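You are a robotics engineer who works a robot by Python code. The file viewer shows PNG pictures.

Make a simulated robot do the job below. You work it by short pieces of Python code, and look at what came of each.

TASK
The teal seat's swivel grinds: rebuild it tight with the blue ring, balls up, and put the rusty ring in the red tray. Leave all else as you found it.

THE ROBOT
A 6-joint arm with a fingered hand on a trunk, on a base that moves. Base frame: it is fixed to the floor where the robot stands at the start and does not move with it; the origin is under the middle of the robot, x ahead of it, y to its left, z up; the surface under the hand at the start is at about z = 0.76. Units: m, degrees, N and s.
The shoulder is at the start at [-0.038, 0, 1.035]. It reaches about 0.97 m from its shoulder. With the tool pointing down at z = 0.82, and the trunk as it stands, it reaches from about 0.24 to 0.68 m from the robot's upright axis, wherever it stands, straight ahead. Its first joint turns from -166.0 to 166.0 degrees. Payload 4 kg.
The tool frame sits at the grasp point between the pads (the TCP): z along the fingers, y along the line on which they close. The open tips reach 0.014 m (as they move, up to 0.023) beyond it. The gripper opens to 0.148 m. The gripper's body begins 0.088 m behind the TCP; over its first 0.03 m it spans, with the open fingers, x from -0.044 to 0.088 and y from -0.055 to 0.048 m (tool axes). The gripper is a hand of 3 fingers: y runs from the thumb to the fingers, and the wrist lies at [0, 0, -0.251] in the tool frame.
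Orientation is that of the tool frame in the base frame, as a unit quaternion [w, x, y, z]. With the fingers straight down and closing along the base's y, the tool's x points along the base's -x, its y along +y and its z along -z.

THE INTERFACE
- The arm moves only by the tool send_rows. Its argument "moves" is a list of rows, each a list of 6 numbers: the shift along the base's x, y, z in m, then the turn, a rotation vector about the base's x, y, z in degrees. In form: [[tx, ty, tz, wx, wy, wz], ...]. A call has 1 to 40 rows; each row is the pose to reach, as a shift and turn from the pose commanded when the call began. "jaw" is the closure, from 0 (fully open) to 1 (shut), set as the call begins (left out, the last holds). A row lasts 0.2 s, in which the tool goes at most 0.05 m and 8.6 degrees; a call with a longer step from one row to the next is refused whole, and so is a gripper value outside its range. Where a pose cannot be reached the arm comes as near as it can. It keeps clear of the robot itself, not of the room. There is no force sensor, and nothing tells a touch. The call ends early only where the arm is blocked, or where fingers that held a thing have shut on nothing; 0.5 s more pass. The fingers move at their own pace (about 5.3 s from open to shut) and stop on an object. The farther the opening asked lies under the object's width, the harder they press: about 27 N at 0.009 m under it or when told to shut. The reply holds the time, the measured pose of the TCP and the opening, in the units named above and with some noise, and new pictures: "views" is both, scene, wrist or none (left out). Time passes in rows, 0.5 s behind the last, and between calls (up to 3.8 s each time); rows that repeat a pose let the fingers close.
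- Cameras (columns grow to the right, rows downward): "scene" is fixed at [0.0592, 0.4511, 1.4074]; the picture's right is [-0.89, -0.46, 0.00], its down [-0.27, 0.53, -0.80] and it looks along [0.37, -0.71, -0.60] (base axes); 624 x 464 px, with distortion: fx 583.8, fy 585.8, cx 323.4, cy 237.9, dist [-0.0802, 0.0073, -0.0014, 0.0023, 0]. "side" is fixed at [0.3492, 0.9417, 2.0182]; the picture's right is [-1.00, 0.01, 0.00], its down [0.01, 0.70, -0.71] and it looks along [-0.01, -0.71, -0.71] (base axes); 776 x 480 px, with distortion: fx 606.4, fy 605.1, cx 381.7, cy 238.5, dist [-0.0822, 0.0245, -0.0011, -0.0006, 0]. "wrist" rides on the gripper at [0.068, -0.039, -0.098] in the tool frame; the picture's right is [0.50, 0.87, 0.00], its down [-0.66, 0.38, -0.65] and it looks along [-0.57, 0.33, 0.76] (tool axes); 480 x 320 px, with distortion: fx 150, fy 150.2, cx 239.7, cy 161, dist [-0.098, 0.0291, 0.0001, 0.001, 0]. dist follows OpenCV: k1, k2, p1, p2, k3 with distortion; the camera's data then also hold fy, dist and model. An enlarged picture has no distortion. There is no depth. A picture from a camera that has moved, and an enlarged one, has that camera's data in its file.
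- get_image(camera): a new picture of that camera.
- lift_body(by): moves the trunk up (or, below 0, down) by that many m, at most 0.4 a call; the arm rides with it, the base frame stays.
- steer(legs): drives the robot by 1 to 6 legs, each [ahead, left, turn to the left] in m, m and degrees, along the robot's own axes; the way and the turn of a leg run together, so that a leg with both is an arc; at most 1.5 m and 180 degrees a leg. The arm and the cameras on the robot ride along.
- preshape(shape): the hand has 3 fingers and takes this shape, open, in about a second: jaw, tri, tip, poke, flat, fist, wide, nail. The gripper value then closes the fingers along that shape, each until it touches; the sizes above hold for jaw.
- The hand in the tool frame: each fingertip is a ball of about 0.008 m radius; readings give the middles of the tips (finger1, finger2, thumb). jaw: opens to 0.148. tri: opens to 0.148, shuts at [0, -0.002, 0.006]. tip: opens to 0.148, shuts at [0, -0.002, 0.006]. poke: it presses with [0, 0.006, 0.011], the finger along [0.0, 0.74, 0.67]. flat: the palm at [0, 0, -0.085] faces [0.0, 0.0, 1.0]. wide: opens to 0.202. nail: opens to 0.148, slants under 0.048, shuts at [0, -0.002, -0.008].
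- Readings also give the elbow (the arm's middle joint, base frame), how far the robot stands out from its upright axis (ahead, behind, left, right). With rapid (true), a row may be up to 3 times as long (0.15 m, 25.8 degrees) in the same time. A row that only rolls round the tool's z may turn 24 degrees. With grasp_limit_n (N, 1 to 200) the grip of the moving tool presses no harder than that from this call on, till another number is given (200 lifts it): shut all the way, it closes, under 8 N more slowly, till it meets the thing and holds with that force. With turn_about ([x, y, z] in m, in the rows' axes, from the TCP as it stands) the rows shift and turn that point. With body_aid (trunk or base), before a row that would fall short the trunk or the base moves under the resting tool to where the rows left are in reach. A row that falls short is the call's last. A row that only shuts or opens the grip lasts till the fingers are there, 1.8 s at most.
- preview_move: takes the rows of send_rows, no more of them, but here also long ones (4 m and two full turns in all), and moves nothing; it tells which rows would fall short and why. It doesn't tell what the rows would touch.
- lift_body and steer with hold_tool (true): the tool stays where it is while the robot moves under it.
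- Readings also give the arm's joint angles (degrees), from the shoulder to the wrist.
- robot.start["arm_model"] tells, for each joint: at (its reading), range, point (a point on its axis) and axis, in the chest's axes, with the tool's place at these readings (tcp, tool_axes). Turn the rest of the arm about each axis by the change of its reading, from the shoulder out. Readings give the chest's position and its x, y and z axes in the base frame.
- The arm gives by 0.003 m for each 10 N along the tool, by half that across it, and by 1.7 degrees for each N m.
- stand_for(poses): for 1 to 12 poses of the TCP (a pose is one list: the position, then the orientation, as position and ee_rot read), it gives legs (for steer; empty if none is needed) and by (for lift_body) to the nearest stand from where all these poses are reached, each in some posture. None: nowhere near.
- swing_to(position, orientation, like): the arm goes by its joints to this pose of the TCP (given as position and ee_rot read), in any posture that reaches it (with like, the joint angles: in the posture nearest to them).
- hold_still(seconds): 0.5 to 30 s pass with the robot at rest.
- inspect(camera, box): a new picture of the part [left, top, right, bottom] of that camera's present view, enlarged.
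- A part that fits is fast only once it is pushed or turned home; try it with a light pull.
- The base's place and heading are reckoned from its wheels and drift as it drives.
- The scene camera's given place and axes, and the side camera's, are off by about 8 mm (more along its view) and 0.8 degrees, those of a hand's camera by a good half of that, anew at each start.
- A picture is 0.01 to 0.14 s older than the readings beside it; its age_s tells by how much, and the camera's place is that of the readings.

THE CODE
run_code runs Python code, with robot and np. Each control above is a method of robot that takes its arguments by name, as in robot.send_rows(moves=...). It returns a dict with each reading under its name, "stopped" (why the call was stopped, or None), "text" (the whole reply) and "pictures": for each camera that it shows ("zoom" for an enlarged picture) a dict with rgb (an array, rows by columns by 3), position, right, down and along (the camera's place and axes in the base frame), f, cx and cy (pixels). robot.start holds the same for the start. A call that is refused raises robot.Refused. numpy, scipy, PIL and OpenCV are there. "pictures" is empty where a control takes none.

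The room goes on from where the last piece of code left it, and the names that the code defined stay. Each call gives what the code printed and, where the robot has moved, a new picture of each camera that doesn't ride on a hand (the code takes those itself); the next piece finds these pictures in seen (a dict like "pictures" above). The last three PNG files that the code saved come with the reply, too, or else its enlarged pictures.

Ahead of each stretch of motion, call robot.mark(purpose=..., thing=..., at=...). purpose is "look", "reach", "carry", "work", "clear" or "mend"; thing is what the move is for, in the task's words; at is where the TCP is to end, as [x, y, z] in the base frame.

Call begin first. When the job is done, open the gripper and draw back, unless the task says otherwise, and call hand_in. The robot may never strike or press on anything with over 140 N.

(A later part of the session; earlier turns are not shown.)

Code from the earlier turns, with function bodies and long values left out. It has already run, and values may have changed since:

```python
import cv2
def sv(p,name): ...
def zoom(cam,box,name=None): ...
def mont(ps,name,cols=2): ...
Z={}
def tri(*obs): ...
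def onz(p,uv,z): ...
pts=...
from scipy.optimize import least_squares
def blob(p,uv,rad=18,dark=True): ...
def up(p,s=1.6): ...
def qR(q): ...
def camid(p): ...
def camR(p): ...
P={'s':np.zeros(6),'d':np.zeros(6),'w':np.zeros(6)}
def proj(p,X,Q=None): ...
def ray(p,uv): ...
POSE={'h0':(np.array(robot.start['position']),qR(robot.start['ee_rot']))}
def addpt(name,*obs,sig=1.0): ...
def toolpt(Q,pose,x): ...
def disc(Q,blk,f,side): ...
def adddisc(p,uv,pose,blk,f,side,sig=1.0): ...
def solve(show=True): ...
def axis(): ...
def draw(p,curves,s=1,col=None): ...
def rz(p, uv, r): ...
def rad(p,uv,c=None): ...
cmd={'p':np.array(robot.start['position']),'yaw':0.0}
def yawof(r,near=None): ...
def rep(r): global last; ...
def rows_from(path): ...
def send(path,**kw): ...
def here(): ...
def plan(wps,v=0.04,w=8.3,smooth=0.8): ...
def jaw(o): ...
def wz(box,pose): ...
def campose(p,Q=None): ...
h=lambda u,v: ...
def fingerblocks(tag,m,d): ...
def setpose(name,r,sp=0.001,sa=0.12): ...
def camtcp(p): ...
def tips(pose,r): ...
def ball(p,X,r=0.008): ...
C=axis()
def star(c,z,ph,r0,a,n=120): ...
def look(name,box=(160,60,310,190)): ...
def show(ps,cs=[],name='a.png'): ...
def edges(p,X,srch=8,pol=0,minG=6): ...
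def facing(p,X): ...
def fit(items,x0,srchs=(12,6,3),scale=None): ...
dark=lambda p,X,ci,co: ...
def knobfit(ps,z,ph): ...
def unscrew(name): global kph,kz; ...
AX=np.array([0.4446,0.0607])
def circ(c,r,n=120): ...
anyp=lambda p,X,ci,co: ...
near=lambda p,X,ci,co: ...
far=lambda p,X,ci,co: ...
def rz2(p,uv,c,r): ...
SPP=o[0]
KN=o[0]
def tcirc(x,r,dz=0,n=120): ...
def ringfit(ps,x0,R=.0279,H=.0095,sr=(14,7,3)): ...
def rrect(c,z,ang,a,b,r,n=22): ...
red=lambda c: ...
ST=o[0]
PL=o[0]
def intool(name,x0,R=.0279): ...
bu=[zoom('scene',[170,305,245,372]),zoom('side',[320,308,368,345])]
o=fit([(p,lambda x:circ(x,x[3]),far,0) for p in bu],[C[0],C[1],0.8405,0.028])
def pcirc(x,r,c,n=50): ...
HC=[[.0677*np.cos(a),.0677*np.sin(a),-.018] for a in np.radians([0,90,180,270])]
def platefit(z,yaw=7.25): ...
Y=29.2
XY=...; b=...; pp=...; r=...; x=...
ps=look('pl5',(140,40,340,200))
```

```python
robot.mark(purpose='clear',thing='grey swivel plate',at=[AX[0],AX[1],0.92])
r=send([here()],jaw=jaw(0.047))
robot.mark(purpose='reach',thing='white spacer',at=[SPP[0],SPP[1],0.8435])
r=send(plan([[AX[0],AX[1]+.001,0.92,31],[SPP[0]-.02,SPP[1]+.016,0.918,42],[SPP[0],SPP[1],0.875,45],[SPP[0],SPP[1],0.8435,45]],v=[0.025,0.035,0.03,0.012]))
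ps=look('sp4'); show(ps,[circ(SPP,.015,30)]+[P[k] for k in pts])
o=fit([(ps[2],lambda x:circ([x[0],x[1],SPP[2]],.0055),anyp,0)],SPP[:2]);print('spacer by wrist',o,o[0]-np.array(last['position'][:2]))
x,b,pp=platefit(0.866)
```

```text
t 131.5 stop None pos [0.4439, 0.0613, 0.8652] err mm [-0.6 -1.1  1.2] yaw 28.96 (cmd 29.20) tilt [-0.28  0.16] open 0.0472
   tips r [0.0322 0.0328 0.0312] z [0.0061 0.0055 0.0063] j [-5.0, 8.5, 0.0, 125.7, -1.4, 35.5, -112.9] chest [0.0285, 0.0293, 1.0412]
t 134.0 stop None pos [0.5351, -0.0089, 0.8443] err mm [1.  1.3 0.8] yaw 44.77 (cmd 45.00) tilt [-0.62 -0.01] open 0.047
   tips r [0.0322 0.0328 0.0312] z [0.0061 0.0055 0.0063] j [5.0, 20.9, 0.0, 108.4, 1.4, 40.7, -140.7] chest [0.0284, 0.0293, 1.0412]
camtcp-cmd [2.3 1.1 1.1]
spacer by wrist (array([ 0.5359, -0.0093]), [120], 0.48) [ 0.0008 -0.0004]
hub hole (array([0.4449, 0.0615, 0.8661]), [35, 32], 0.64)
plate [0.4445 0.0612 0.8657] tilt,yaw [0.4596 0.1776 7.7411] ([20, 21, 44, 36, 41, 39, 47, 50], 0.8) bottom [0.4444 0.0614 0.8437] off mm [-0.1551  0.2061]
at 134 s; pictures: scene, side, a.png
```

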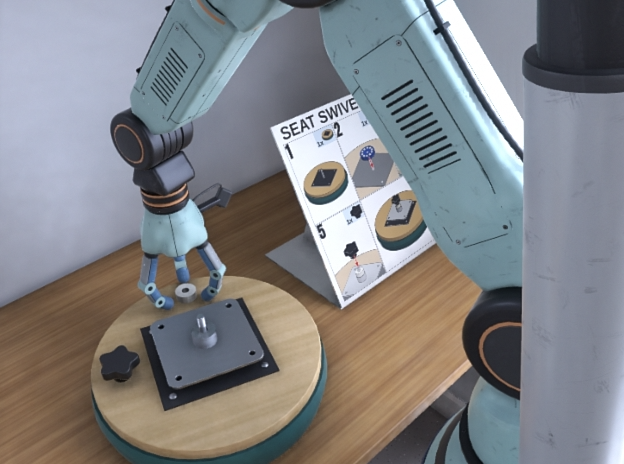

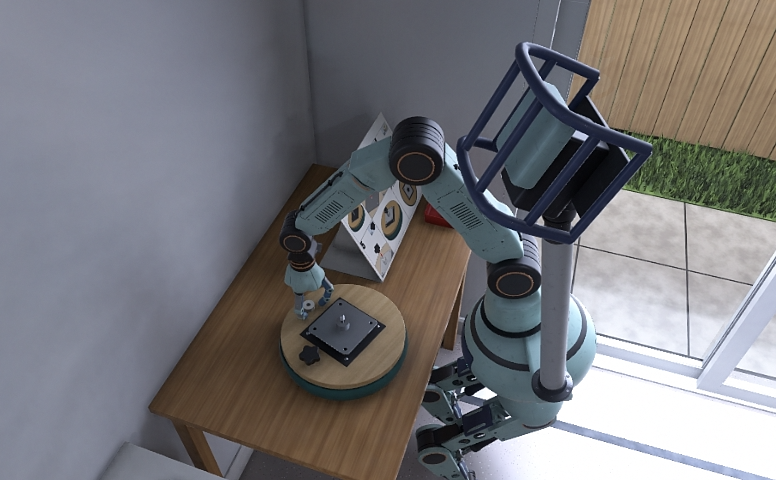

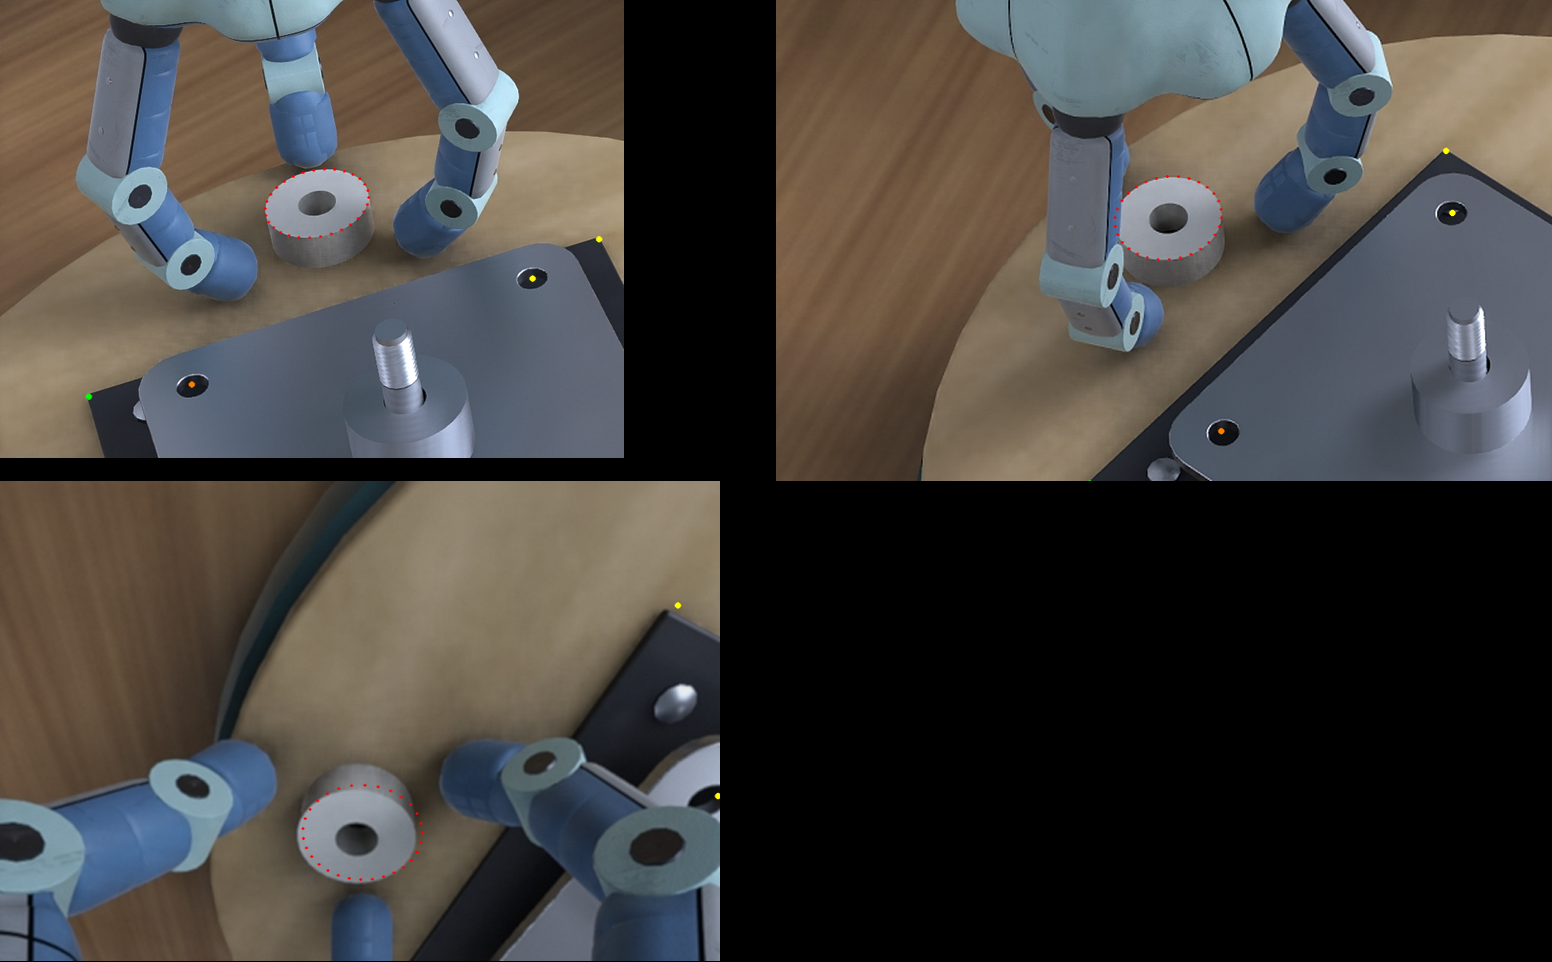

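```python
r=send([here()],jaw=1,grasp_limit_n=12)
assert 0.022<r['opening']<0.032
robot.mark(purpose='carry',thing='white spacer (onto the stud)',at=[AX[0],AX[1],0.881])
r=send(plan([[SPP[0],SPP[1],0.86,45],[SPP[0]-.008,SPP[1]+.006,0.90,43],[AX[0]+.03,AX[1]-.022,0.928,35],[AX[0],AX[1]+.0007,0.928,32],[AX[0],AX[1]+.0007,0.9105,32]],v=[0.012,0.03,0.035,0.03,0.01]))
ps=look('sp5')
def spfit(ps,z):
    x=ringfit(ps[:2],[C[0],C[1],z],.015,.012); b=tcirc(x,0,-.012,1)[0]; print('bottom',b,'off mm',(b[:2]-ST[:2])*1000)
    show(ps,[tcirc(x,.015,0,30),tcirc(x,.015,-.012,30),tcirc(x,.0055,0,16)]); return x,b
x,b=spfit(ps,0.907)
```

```text
t 135.4 stop None pos [0.5352, -0.009, 0.8444] err mm [1.1 1.2 0.9] yaw 44.77 (cmd 45.00) tilt [-0.62 -0.01] open 0.0234
   tips r [0.0192 0.0192 0.0204] z [0.0064 0.0057 0.0066] j [5.0, 20.8, 0.0, 108.4, 1.4, 40.7, -140.7] chest [0.0285, 0.0293, 1.0412]
t 137.8 stop None pos [0.4456, 0.0615, 0.9105] err mm [1.  0.1 0. ] yaw 31.80 (cmd 32.00) tilt [-0.14  0.08] open 0.0233
   tips r [0.0192 0.0191 0.0204] z [0.0064 0.0059 0.0066] j [-5.1, 3.2, 0.0, 123.4, -1.4, 43.1, -115.8] chest [0.0285, 0.0293, 1.0412]
camtcp-cmd [0.7 0.9 0.5]
part [0.4453 0.0612 0.9069] tilt deg [0.7918 0.4293] [47, 43, 120, 120, 21, 27] 0.22
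bottom [0.4452 0.0613 0.8949] off mm [0.6565 0.1774]
at 138 s; pictures: scene, side, a.png
```

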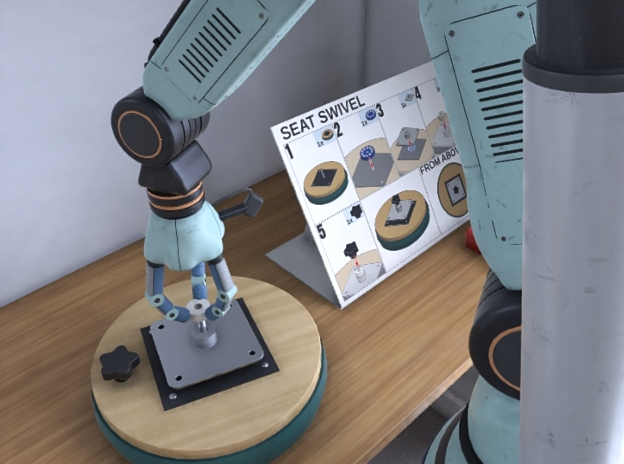

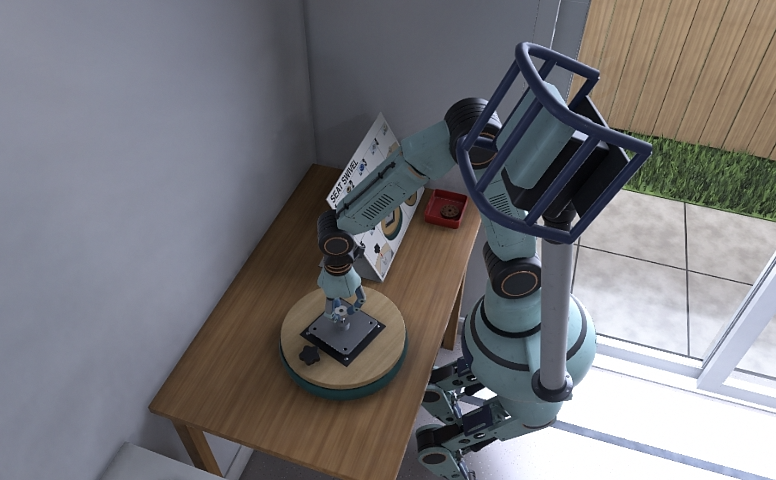

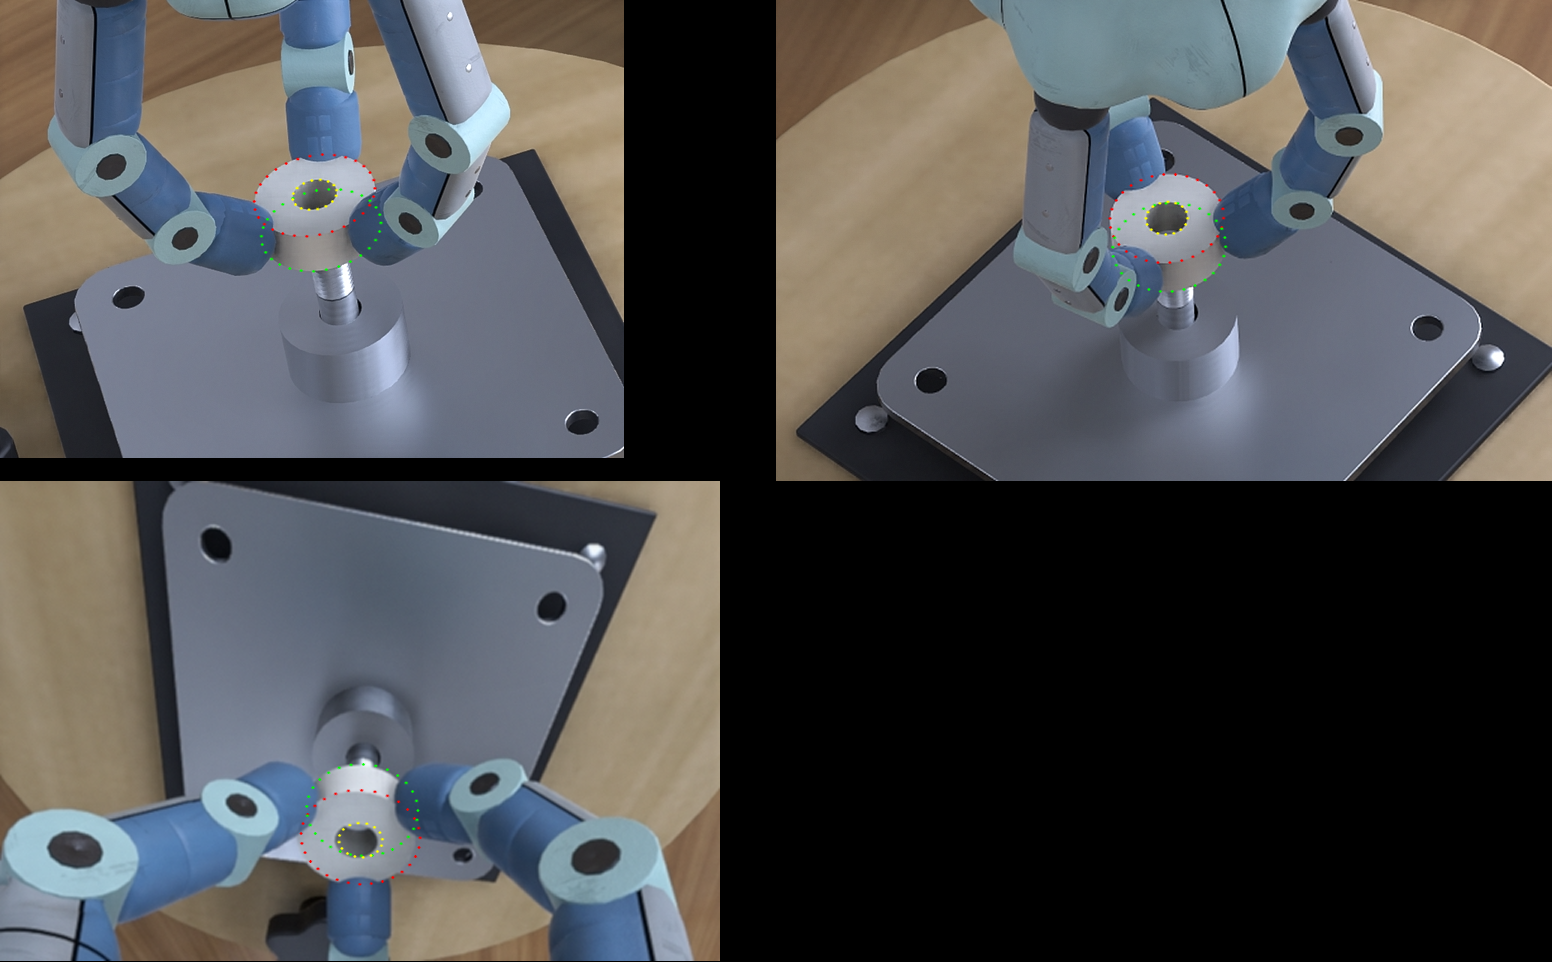

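```python
XY=cmd['p'][:2]+[-0.0005,-0.0001]; Y=32
r=send([np.r_[XY,0.9095,Y],np.r_[XY,0.907,Y],np.r_[XY,0.904,Y],np.r_[XY,0.901,Y]])
ps=look('sp6'); x,b=spfit(ps,0.8978)
if b[2]<0.8872:
    XY=XY-0.5*(b[:2]-ST[:2])
    r=send(plan([[XY[0],XY[1],0.8808,Y]],v=0.007))
    ps=look('sp7'); x,b=spfit(ps,0.8778)
```

```text
t 139.1 stop None pos [0.4432, 0.0615, 0.9021] err mm [-0.9  0.2  1.1] yaw 31.80 (cmd 32.00) tilt [-0.14  0.08] open 0.0233
   tips r [0.0192 0.0191 0.0204] z [0.0064 0.0059 0.0066] j [-5.0, 4.1, 0.0, 124.1, -1.4, 41.5, -115.9] chest [0.0286, 0.0293, 1.0412]
camtcp-cmd [0.5 0.2 2.2]
part [0.4447 0.0606 0.8976] tilt deg [0.8495 0.4353] [47, 43, 120, 120, 16, 23] 0.17
bottom [0.4446 0.0608 0.8856] off mm [ 0.0011 -0.3451]
t 140.4 stop None pos [0.4431, 0.0625, 0.8814] err mm [-1.   1.   0.6] yaw 31.80 (cmd 32.00) tilt [-0.22 -0.06] open 0.0238
   tips r [0.0192 0.0197 0.0204] z [0.0064 0.006  0.0066] j [-5.1, 6.4, 0.0, 125.1, -1.6, 38.2, -115.6] chest [0.0286, 0.0293, 1.0412]
camtcp-cmd [0.2 1.4 1.6]
part [0.444  0.0615 0.8781] tilt deg [ 1.371  -0.3349] [34, 44, 91, 91, 21, 27] 0.82
bottom [0.4441 0.0618 0.8662] off mm [-0.5109  0.6606]
at 140 s; pictures: scene, side, a.png
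```

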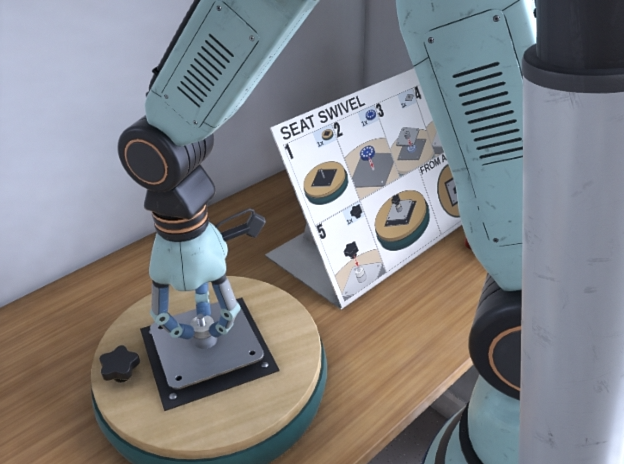

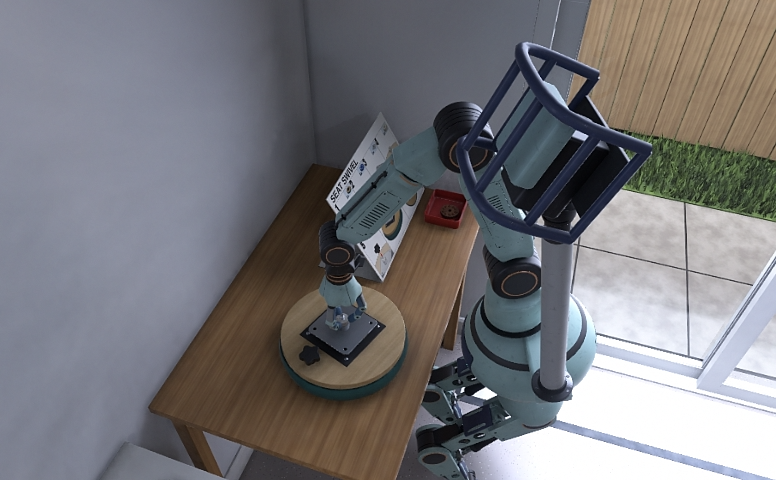

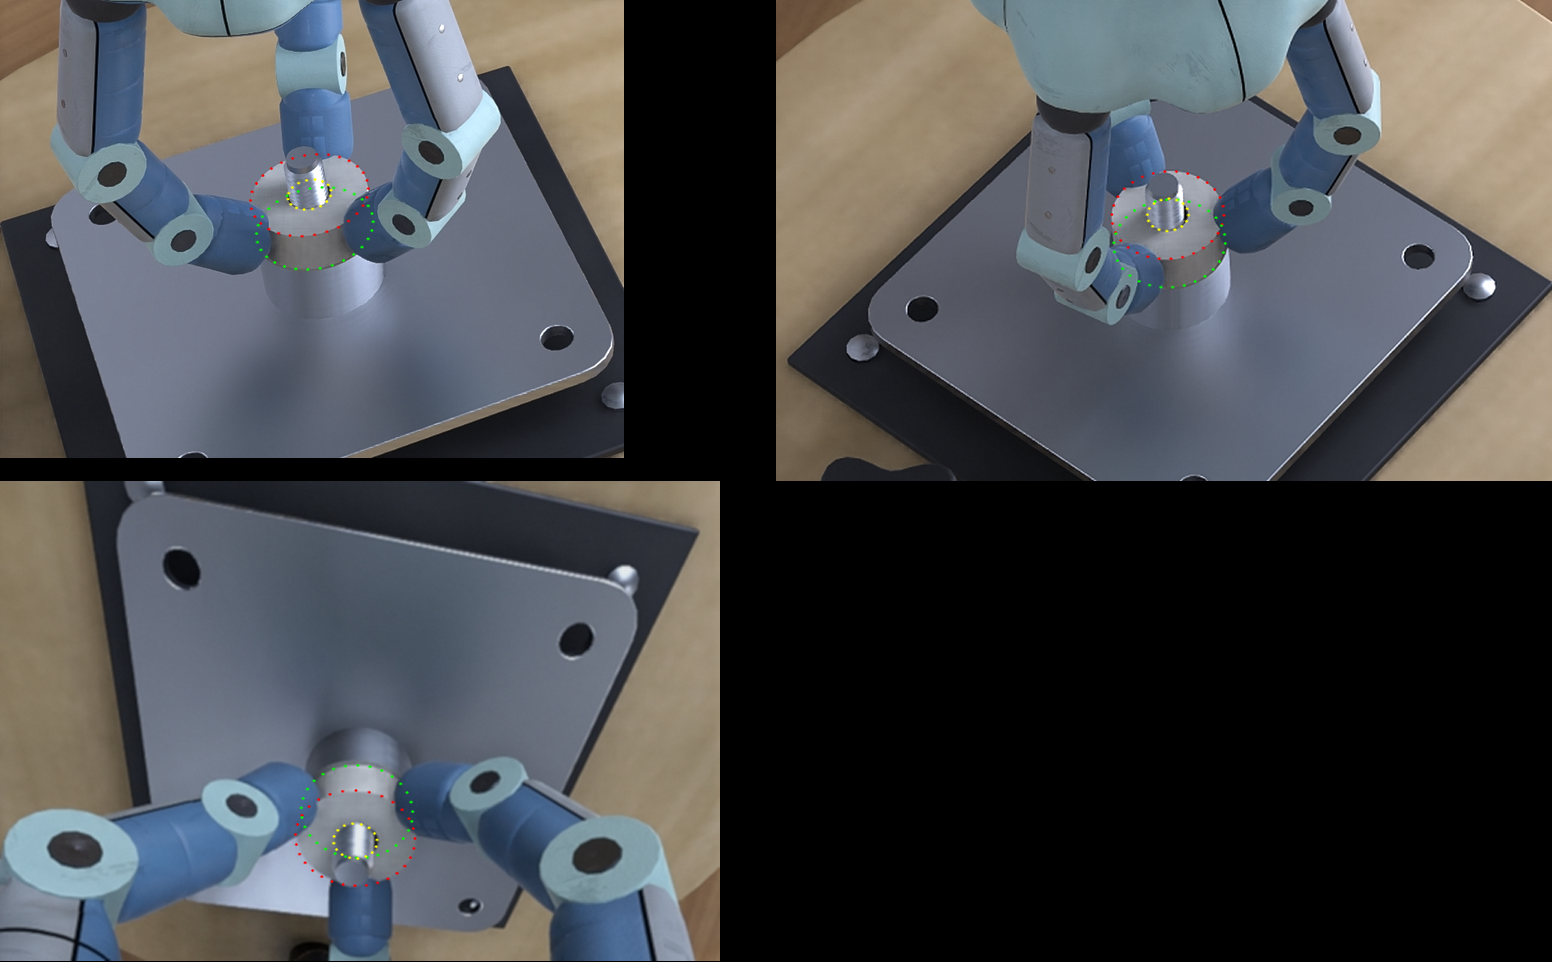

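```python
kn=[zoom('scene',[85,335,155,392]),zoom('side',[290,338,330,372])]
o=fit([(p,lambda x:star(x,x[2],x[3],.0222,.003,200),dark,1) for p in kn],KN);print('knob',o,KN)
KH=KN[:2]-0.0025*np.array([0.92,-0.39])
robot.mark(purpose='clear',thing='white spacer',at=[AX[0],AX[1],0.92])
r=send([here()],jaw=jaw(0.042))
robot.mark(purpose='reach',thing='star knob',at=[KH[0],KH[1],0.856])
r=send(plan([[AX[0],AX[1]+.001,0.922,36],[KH[0]-.01,KH[1]-.013,0.922,61],[KH[0],KH[1],0.885,67.2],[KH[0],KH[1],0.856,67.2]],v=[0.025,0.035,0.03,0.012]),jaw=jaw(0.062))
ps=look('k2'); show(ps,[star(KN,KN[2],KN[3],.0222,.003,60)])
o=fit([(ps[2],lambda x:star(x,KN[2],x[2],.0222,.003,200),dark,1)],[KN[0],KN[1],KN[3]]);print('knob by wrist',o,o[0][:2]-np.array(last['position'][:2]))
st=[zoom('scene',[175,305,235,352]),zoom('side',[324,306,362,334])]
print('spacer top',fit([(p,lambda x:circ(x,x[3]),anyp,0) for p in st],[C[0],C[1],0.878,0.015]));mont(st,'b.png')
```

```text
knob (array([   0.5158,    0.147 ,    0.8558, 1741.1523]), [91, 66], 1.09) [   0.5157    0.147     0.8559 1741.1724]
t 141.7 stop None pos [0.4432, 0.0625, 0.8816] err mm [-0.9  1.   0.8] yaw 31.80 (cmd 32.00) tilt [-0.14  0.08] open 0.0408
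   tips r [0.0288 0.0288 0.0283] z [0.0055 0.0052 0.0058] j [-5.1, 6.4, 0.0, 125.1, -1.6, 38.2, -115.7] chest [0.0285, 0.0293, 1.0412]
t 144.3 stop None pos [0.5129, 0.1477, 0.8576] err mm [-0.5 -0.3  1.6] yaw 67.16 (cmd 67.20) tilt [-0.48 -0.32] open 0.0607
   tips r [0.0385 0.0384 0.0389] z [0.0055 0.0063 0.006 ] j [-15.3, 19.0, 0.0, 109.5, -4.5, 41.8, -138.6] chest [0.0285, 0.0293, 1.0412]
camtcp-cmd [0.6 0.6 1.8]
knob by wrist (array([   0.5159,    0.1466, 1741.066 ]), [98], 0.46) [ 0.003  -0.0011]
spacer top (array([0.4441, 0.0614, 0.8778, 0.015 ]), [98, 110], 0.23)
at 144 s; pictures: scene, side, a.png, b.png
```

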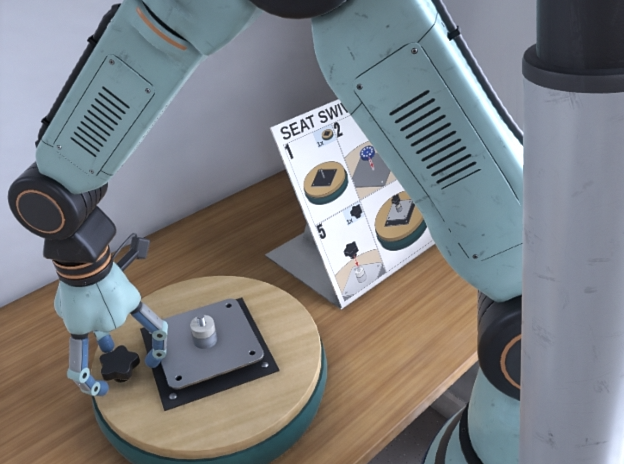

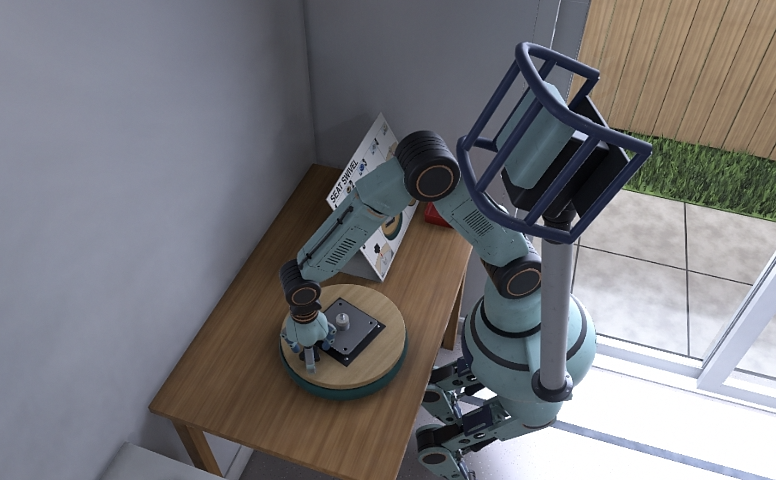

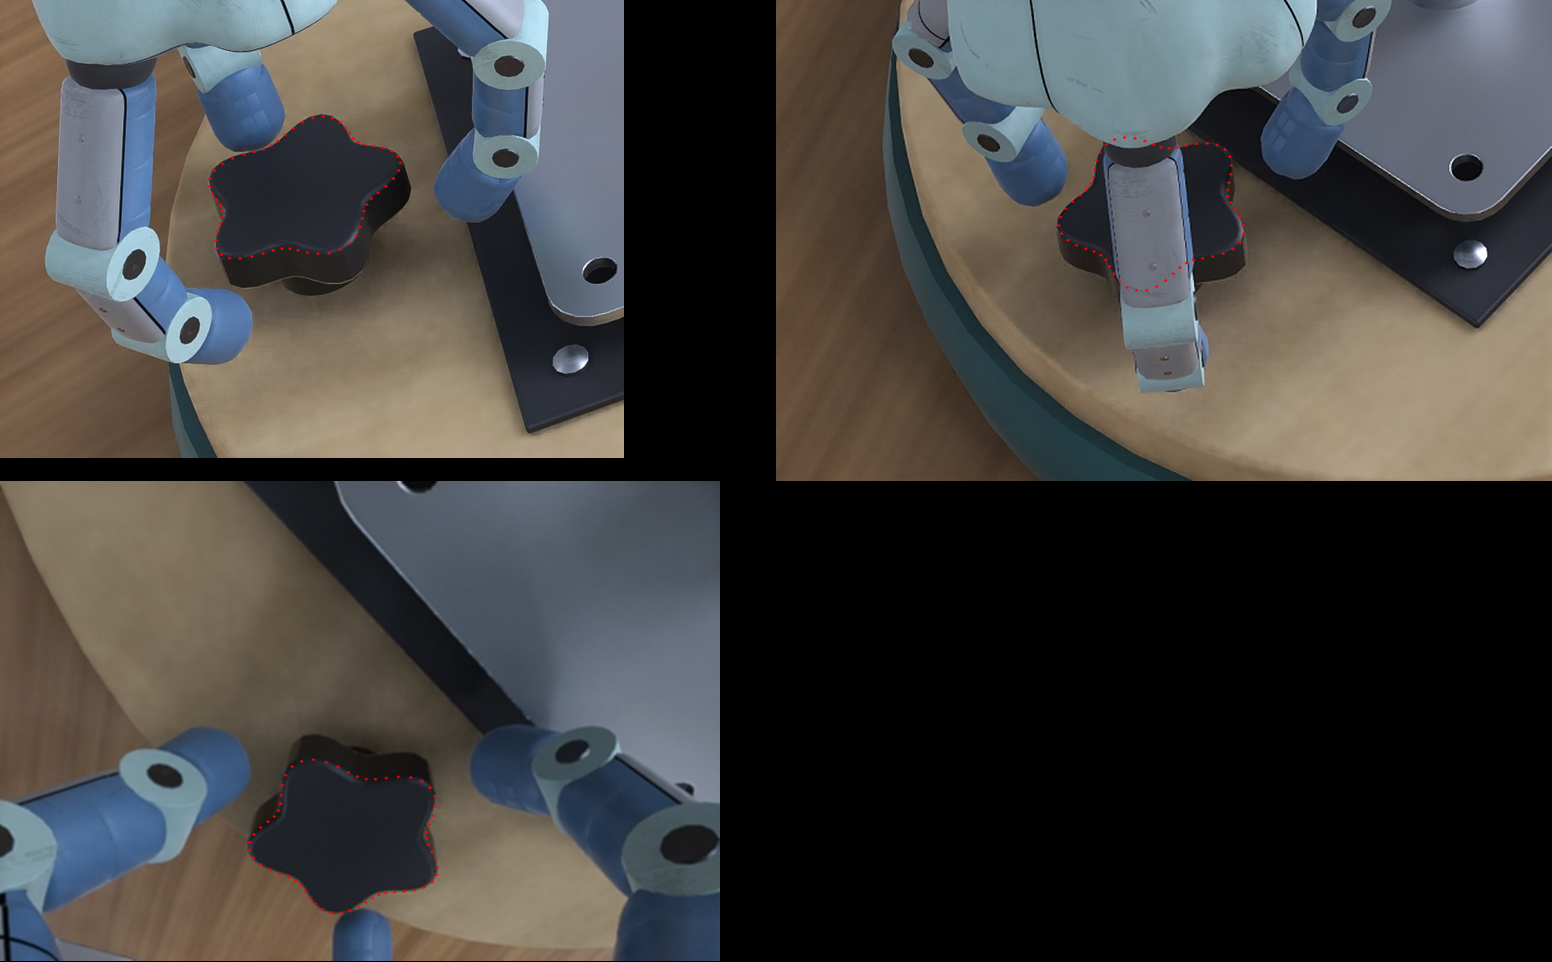

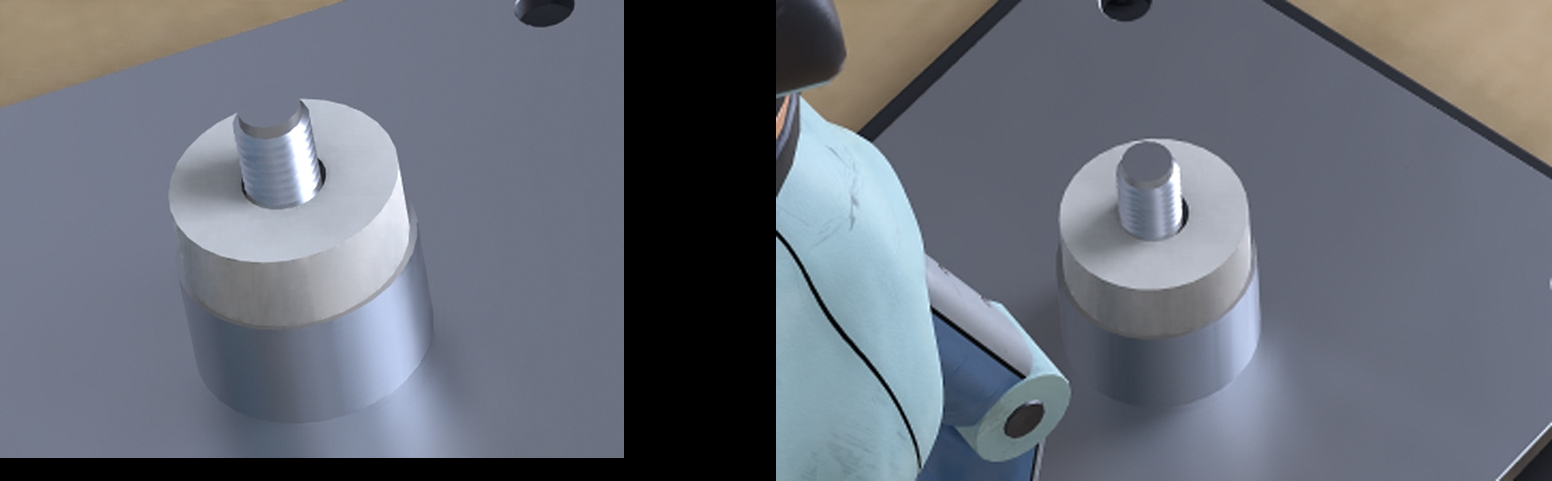

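```python
r=send([here()],jaw=1,grasp_limit_n=16)
assert 0.036<r['opening']<0.048
robot.mark(purpose='carry',thing='star knob (onto the stud)',at=[0.4416,0.0614,0.911])
r=send(plan([[KH[0],KH[1],0.872,67.2],[KH[0]-.006,KH[1]-.008,0.912,70],[0.4416+.025,0.0614+.03,0.941,80],[0.4416,0.0612,0.941,84],[0.4416,0.0612,0.9225,84]],v=[0.012,0.03,0.035,0.03,0.01]))
ps=look('k3')
def tstar(x,dz=0,n=200,r0=.0223):
    R=cv2.Rodrigues(np.array([x[4],x[5],0.]))[0]; return np.array(x[:3])+star([0,0],dz,x[3],r0,.003,n)@R.T
def kfit(ps,z,ph,tilt=True):
    o=fit([(p,lambda x:star(x,x[2],x[3],.0222,.003,200),dark,1) for p in ps[:2]],[C[0],C[1],z,ph]); print('level fit',o,'off mm',(o[0][:2]-ST[:2])*1000)
    return o[0]
x=kfit(ps,0.9215,KN[3]+16.8)
def wknob(name,x0):
    p=Z['w_'+name]; c,Rt=POSE[name]
    sil=lambda s:(lambda p,X,ci,co:(s*facing(p,X)>0.15)&(ci.max(1)<75)&(ci[:,2]-ci[:,0]<20)&(co.mean(1)>ci.mean(1)+18))
    o=fit([(p,lambda x:tstar(np.r_[x,0,0]),sil(-1),1),(p,lambda x:tstar(np.r_[x,0,0],-.0112),sil(1),1)],x0[:4])
    return np.round(Rt.T@(o[0][:3]-c)*1000,2),round((o[0][3]-np.degrees(np.arctan2(-Rt[0,1],Rt[1,1])))%72,1),o[1:]
print(wknob('k2',KN),wknob('k3',x))
show(ps,[star(x,x[2],x[3],.0222,.003,60),star(x,x[2]-.0112,x[3],.0222,.003,60),circ([x[0],x[1],x[2]-.0277],.011,30)])
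mont([draw(p,[star(KN,KN[2],KN[3],.0222,.003,60),star(KN,KN[2]-.0112,KN[3],.0222,.003,60),circ([KN[0],KN[1],KN[2]-.0277],.011,30)]) for p in kn]+[cv2.resize(Z[k]['rgb'][140:310,130:330],None,fx=2.8,fy=2.8,interpolation=cv2.INTER_CUBIC) for k in('w_k2','w_k3')],'b.png')
```

```text
t 145.8 stop None pos [0.5129, 0.1477, 0.8576] err mm [-0.5 -0.3  1.6] yaw 67.16 (cmd 67.20) tilt [-0.41 -0.41] open 0.0399
   tips r [0.0248 0.0234 0.0283] z [0.0051 0.0039 0.0046] j [-15.3, 19.0, 0.0, 109.6, -4.5, 41.8, -138.6] chest [0.0285, 0.0293, 1.0412]
t 148.3 stop None pos [0.4408, 0.0598, 0.9239] err mm [-0.8 -1.4  1.4] yaw 83.84 (cmd 84.00) tilt [-0.33 -0.14] open 0.04
   tips r [0.0243 0.0227 0.0292] z [0.0051 0.0045 0.0066] j [-5.1, 1.5, 0.0, 123.3, -1.5, 45.1, -167.8] chest [0.0285, 0.0293, 1.0412]
camtcp-cmd [ 0.3 -0.3  1.6]
level fit (array([   0.4467,    0.0618,    0.9226, 1755.7   ]), [44, 56], 0.74) off mm [2.0953 0.6058]
(array([-0.76, -2.96,  2.37]), np.float64(17.9), ([95, 56], 0.49)) (array([-1.84, -6.36,  0.85]), np.float64(11.6), ([97, 58], 0.75))
at 148 s; pictures: scene, side, a.png, b.png
```

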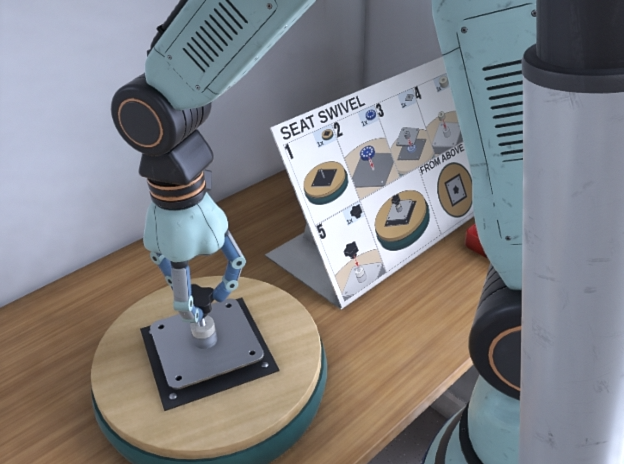

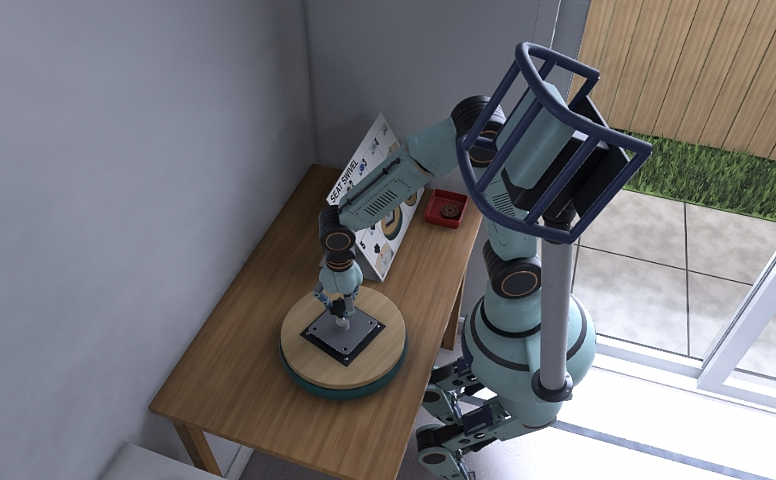

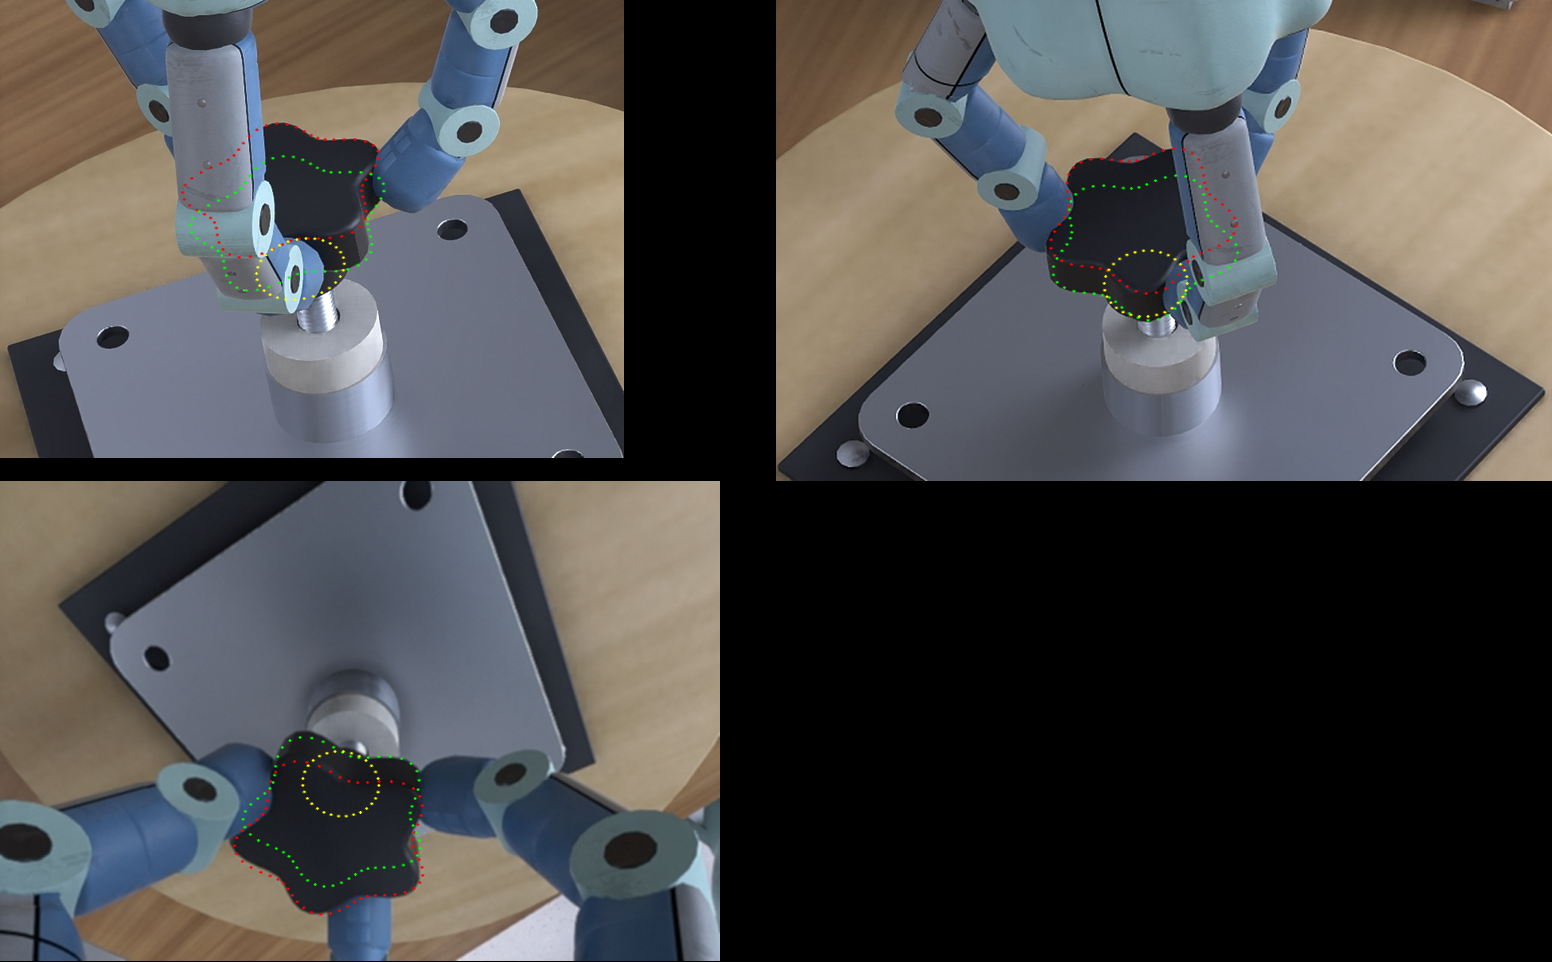

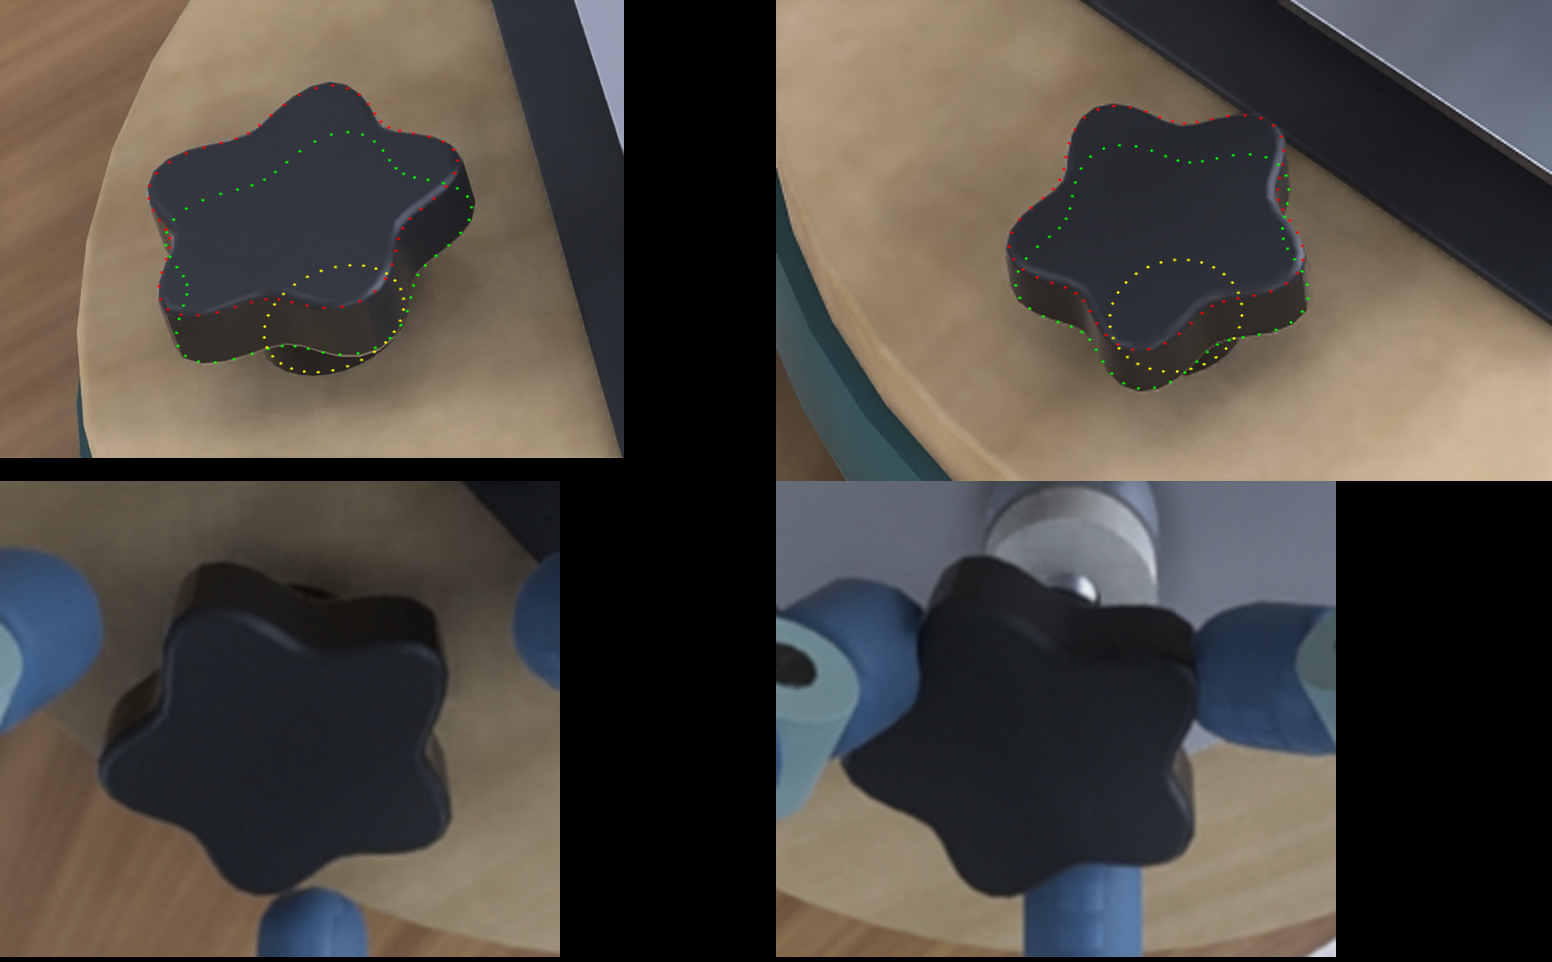

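```python
hz=[zoom('scene',[170,278,235,338]),zoom('side',[322,294,364,330])]
wq=wz([185,100,295,185],'k3'); wb=wz([140,30,340,200],'k3')
def pinpose(name,p):
    P[name]=np.zeros(6)
    blk=np.mean([P['black'+k] for k in 'ABCD'],0); a=np.mean([np.linalg.norm(P['black'+k]-blk) for k in 'ABCD'])/np.sqrt(2)
    ang=np.degrees(np.arctan2(*(P['blackA']-P['blackC'])[1::-1]))+45
    X=rrect(blk,blk[2],ang,a,a,.0003,40)
    for sr in (8,3):
        E,n,ok,ci,co=edges(p,X,sr,1); ok&=(co[:,0]>co[:,2]+15)&(ci.max(1)<95)
        def f(e):
            P[name]=e; return np.r_[((proj(p,X)-E)*n).sum(1)[ok],e[:3]/.001,e[3:]/.002]
        S=least_squares(f,P[name],loss='cauchy',x_scale=.001); P[name]=S.x
    print('pin',S.x,ok.sum(),np.median(abs(S.fun))); return X
Xb=pinpose('k3',wb)
def kmod(x,s,which,n=240):
    R=cv2.Rodrigues(np.array([x[4],x[5],0.]))[0]
    t=np.linspace(0,2*np.pi,n,endpoint=False); u=5*(t-np.radians(x[3]))
    r=s[0]+s[1]*np.cos(u)+s[2]*np.cos(2*u) if which<2 else s[4]+0*t
    z=[0,-s[3],-.0277][which]
    return np.array(x[:3])+np.stack([r*np.cos(t),r*np.sin(t),z+0*t],1)@R.T
sil=lambda s:(lambda p,X,ci,co:(s*facing(p,X)>0.15)&(ci.max(1)<85)&(ci[:,2]-ci[:,0]<22)&(co.mean(1)>ci.mean(1)+18))
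def kitems(ps,g): return [(p,lambda x,w=w:kmod(*g(x),w),sil(-1 if w==0 else 1),1) for p in ps for w in (0,1,2)]
o=fit(kitems(kn,lambda x:(np.r_[x[:4],0,0],x[4:])),np.r_[KN,.0222,.003,0,.0112,.011],(6,4,3));print(o);SH=o[0][4:]
o2=fit(kitems(kn,lambda x:(x,SH)),np.r_[KN,0,0],(6,4,3));print('check parked',o2,np.degrees(o2[0][4:]))
for pp in (hz,[wq],hz+[wq]):
    o=fit(kitems(pp,lambda x:(x,SH)),np.r_[x[:4],0,0],(12,8,5,3));k6=o[0]; b=kmod(k6,SH,2).mean(0);print(o,'tilt',np.degrees(k6[4:]),'bottom',b,'off',(b[:2]-ST[:2])*1000)
br=lambda p:dict(p,rgb=(255*(p['rgb']/255.)**.6).astype(np.uint8))
show([br(p) for p in hz+[wq,wb]],[kmod(k6,SH,w,70) for w in (0,1,2)]+[Xb])
```

```text
pin [-0.0009  0.0009 -0.0009 -0.     -0.0002  0.0008] 100 0.08485963718477879
(array([   0.5158,    0.147 ,    0.8563, 1740.8799,    0.0219,    0.0034,    0.0001,    0.012 ,    0.0121]), [112, 51, 79, 93, 77, 42], 0.31)
check parked (array([   0.5158,    0.147 ,    0.8563, 1740.839 ,    0.0002,    0.0011]), [112, 51, 80, 93, 76, 42], 0.39) [0.0104 0.0641]
(array([   0.4473,    0.0619,    0.9229, 1753.072 ,    0.001 ,    0.0495]), [53, 34, 40, 59, 43, 55], 0.36) tilt [0.0548 2.8346] bottom [0.4459 0.0619 0.8953] off [1.3272 0.7853]
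(array([   0.4468,    0.062 ,    0.9226, 1753.0969,    0.0019,    0.0488]), [121, 52, 33], 0.24) tilt [0.1069 2.7942] bottom [0.4455 0.0621 0.8949] off [0.8871 0.9125]
(array([   0.4472,    0.0619,    0.9229, 1753.0818,   -0.0006,    0.0487]), [53, 37, 40, 59, 43, 52, 119, 51, 33], 0.48) tilt [-0.0348  2.7875] bottom [0.4459 0.0619 0.8953] off [1.2909 0.7245]
at 148 s; pictures: a.png
```

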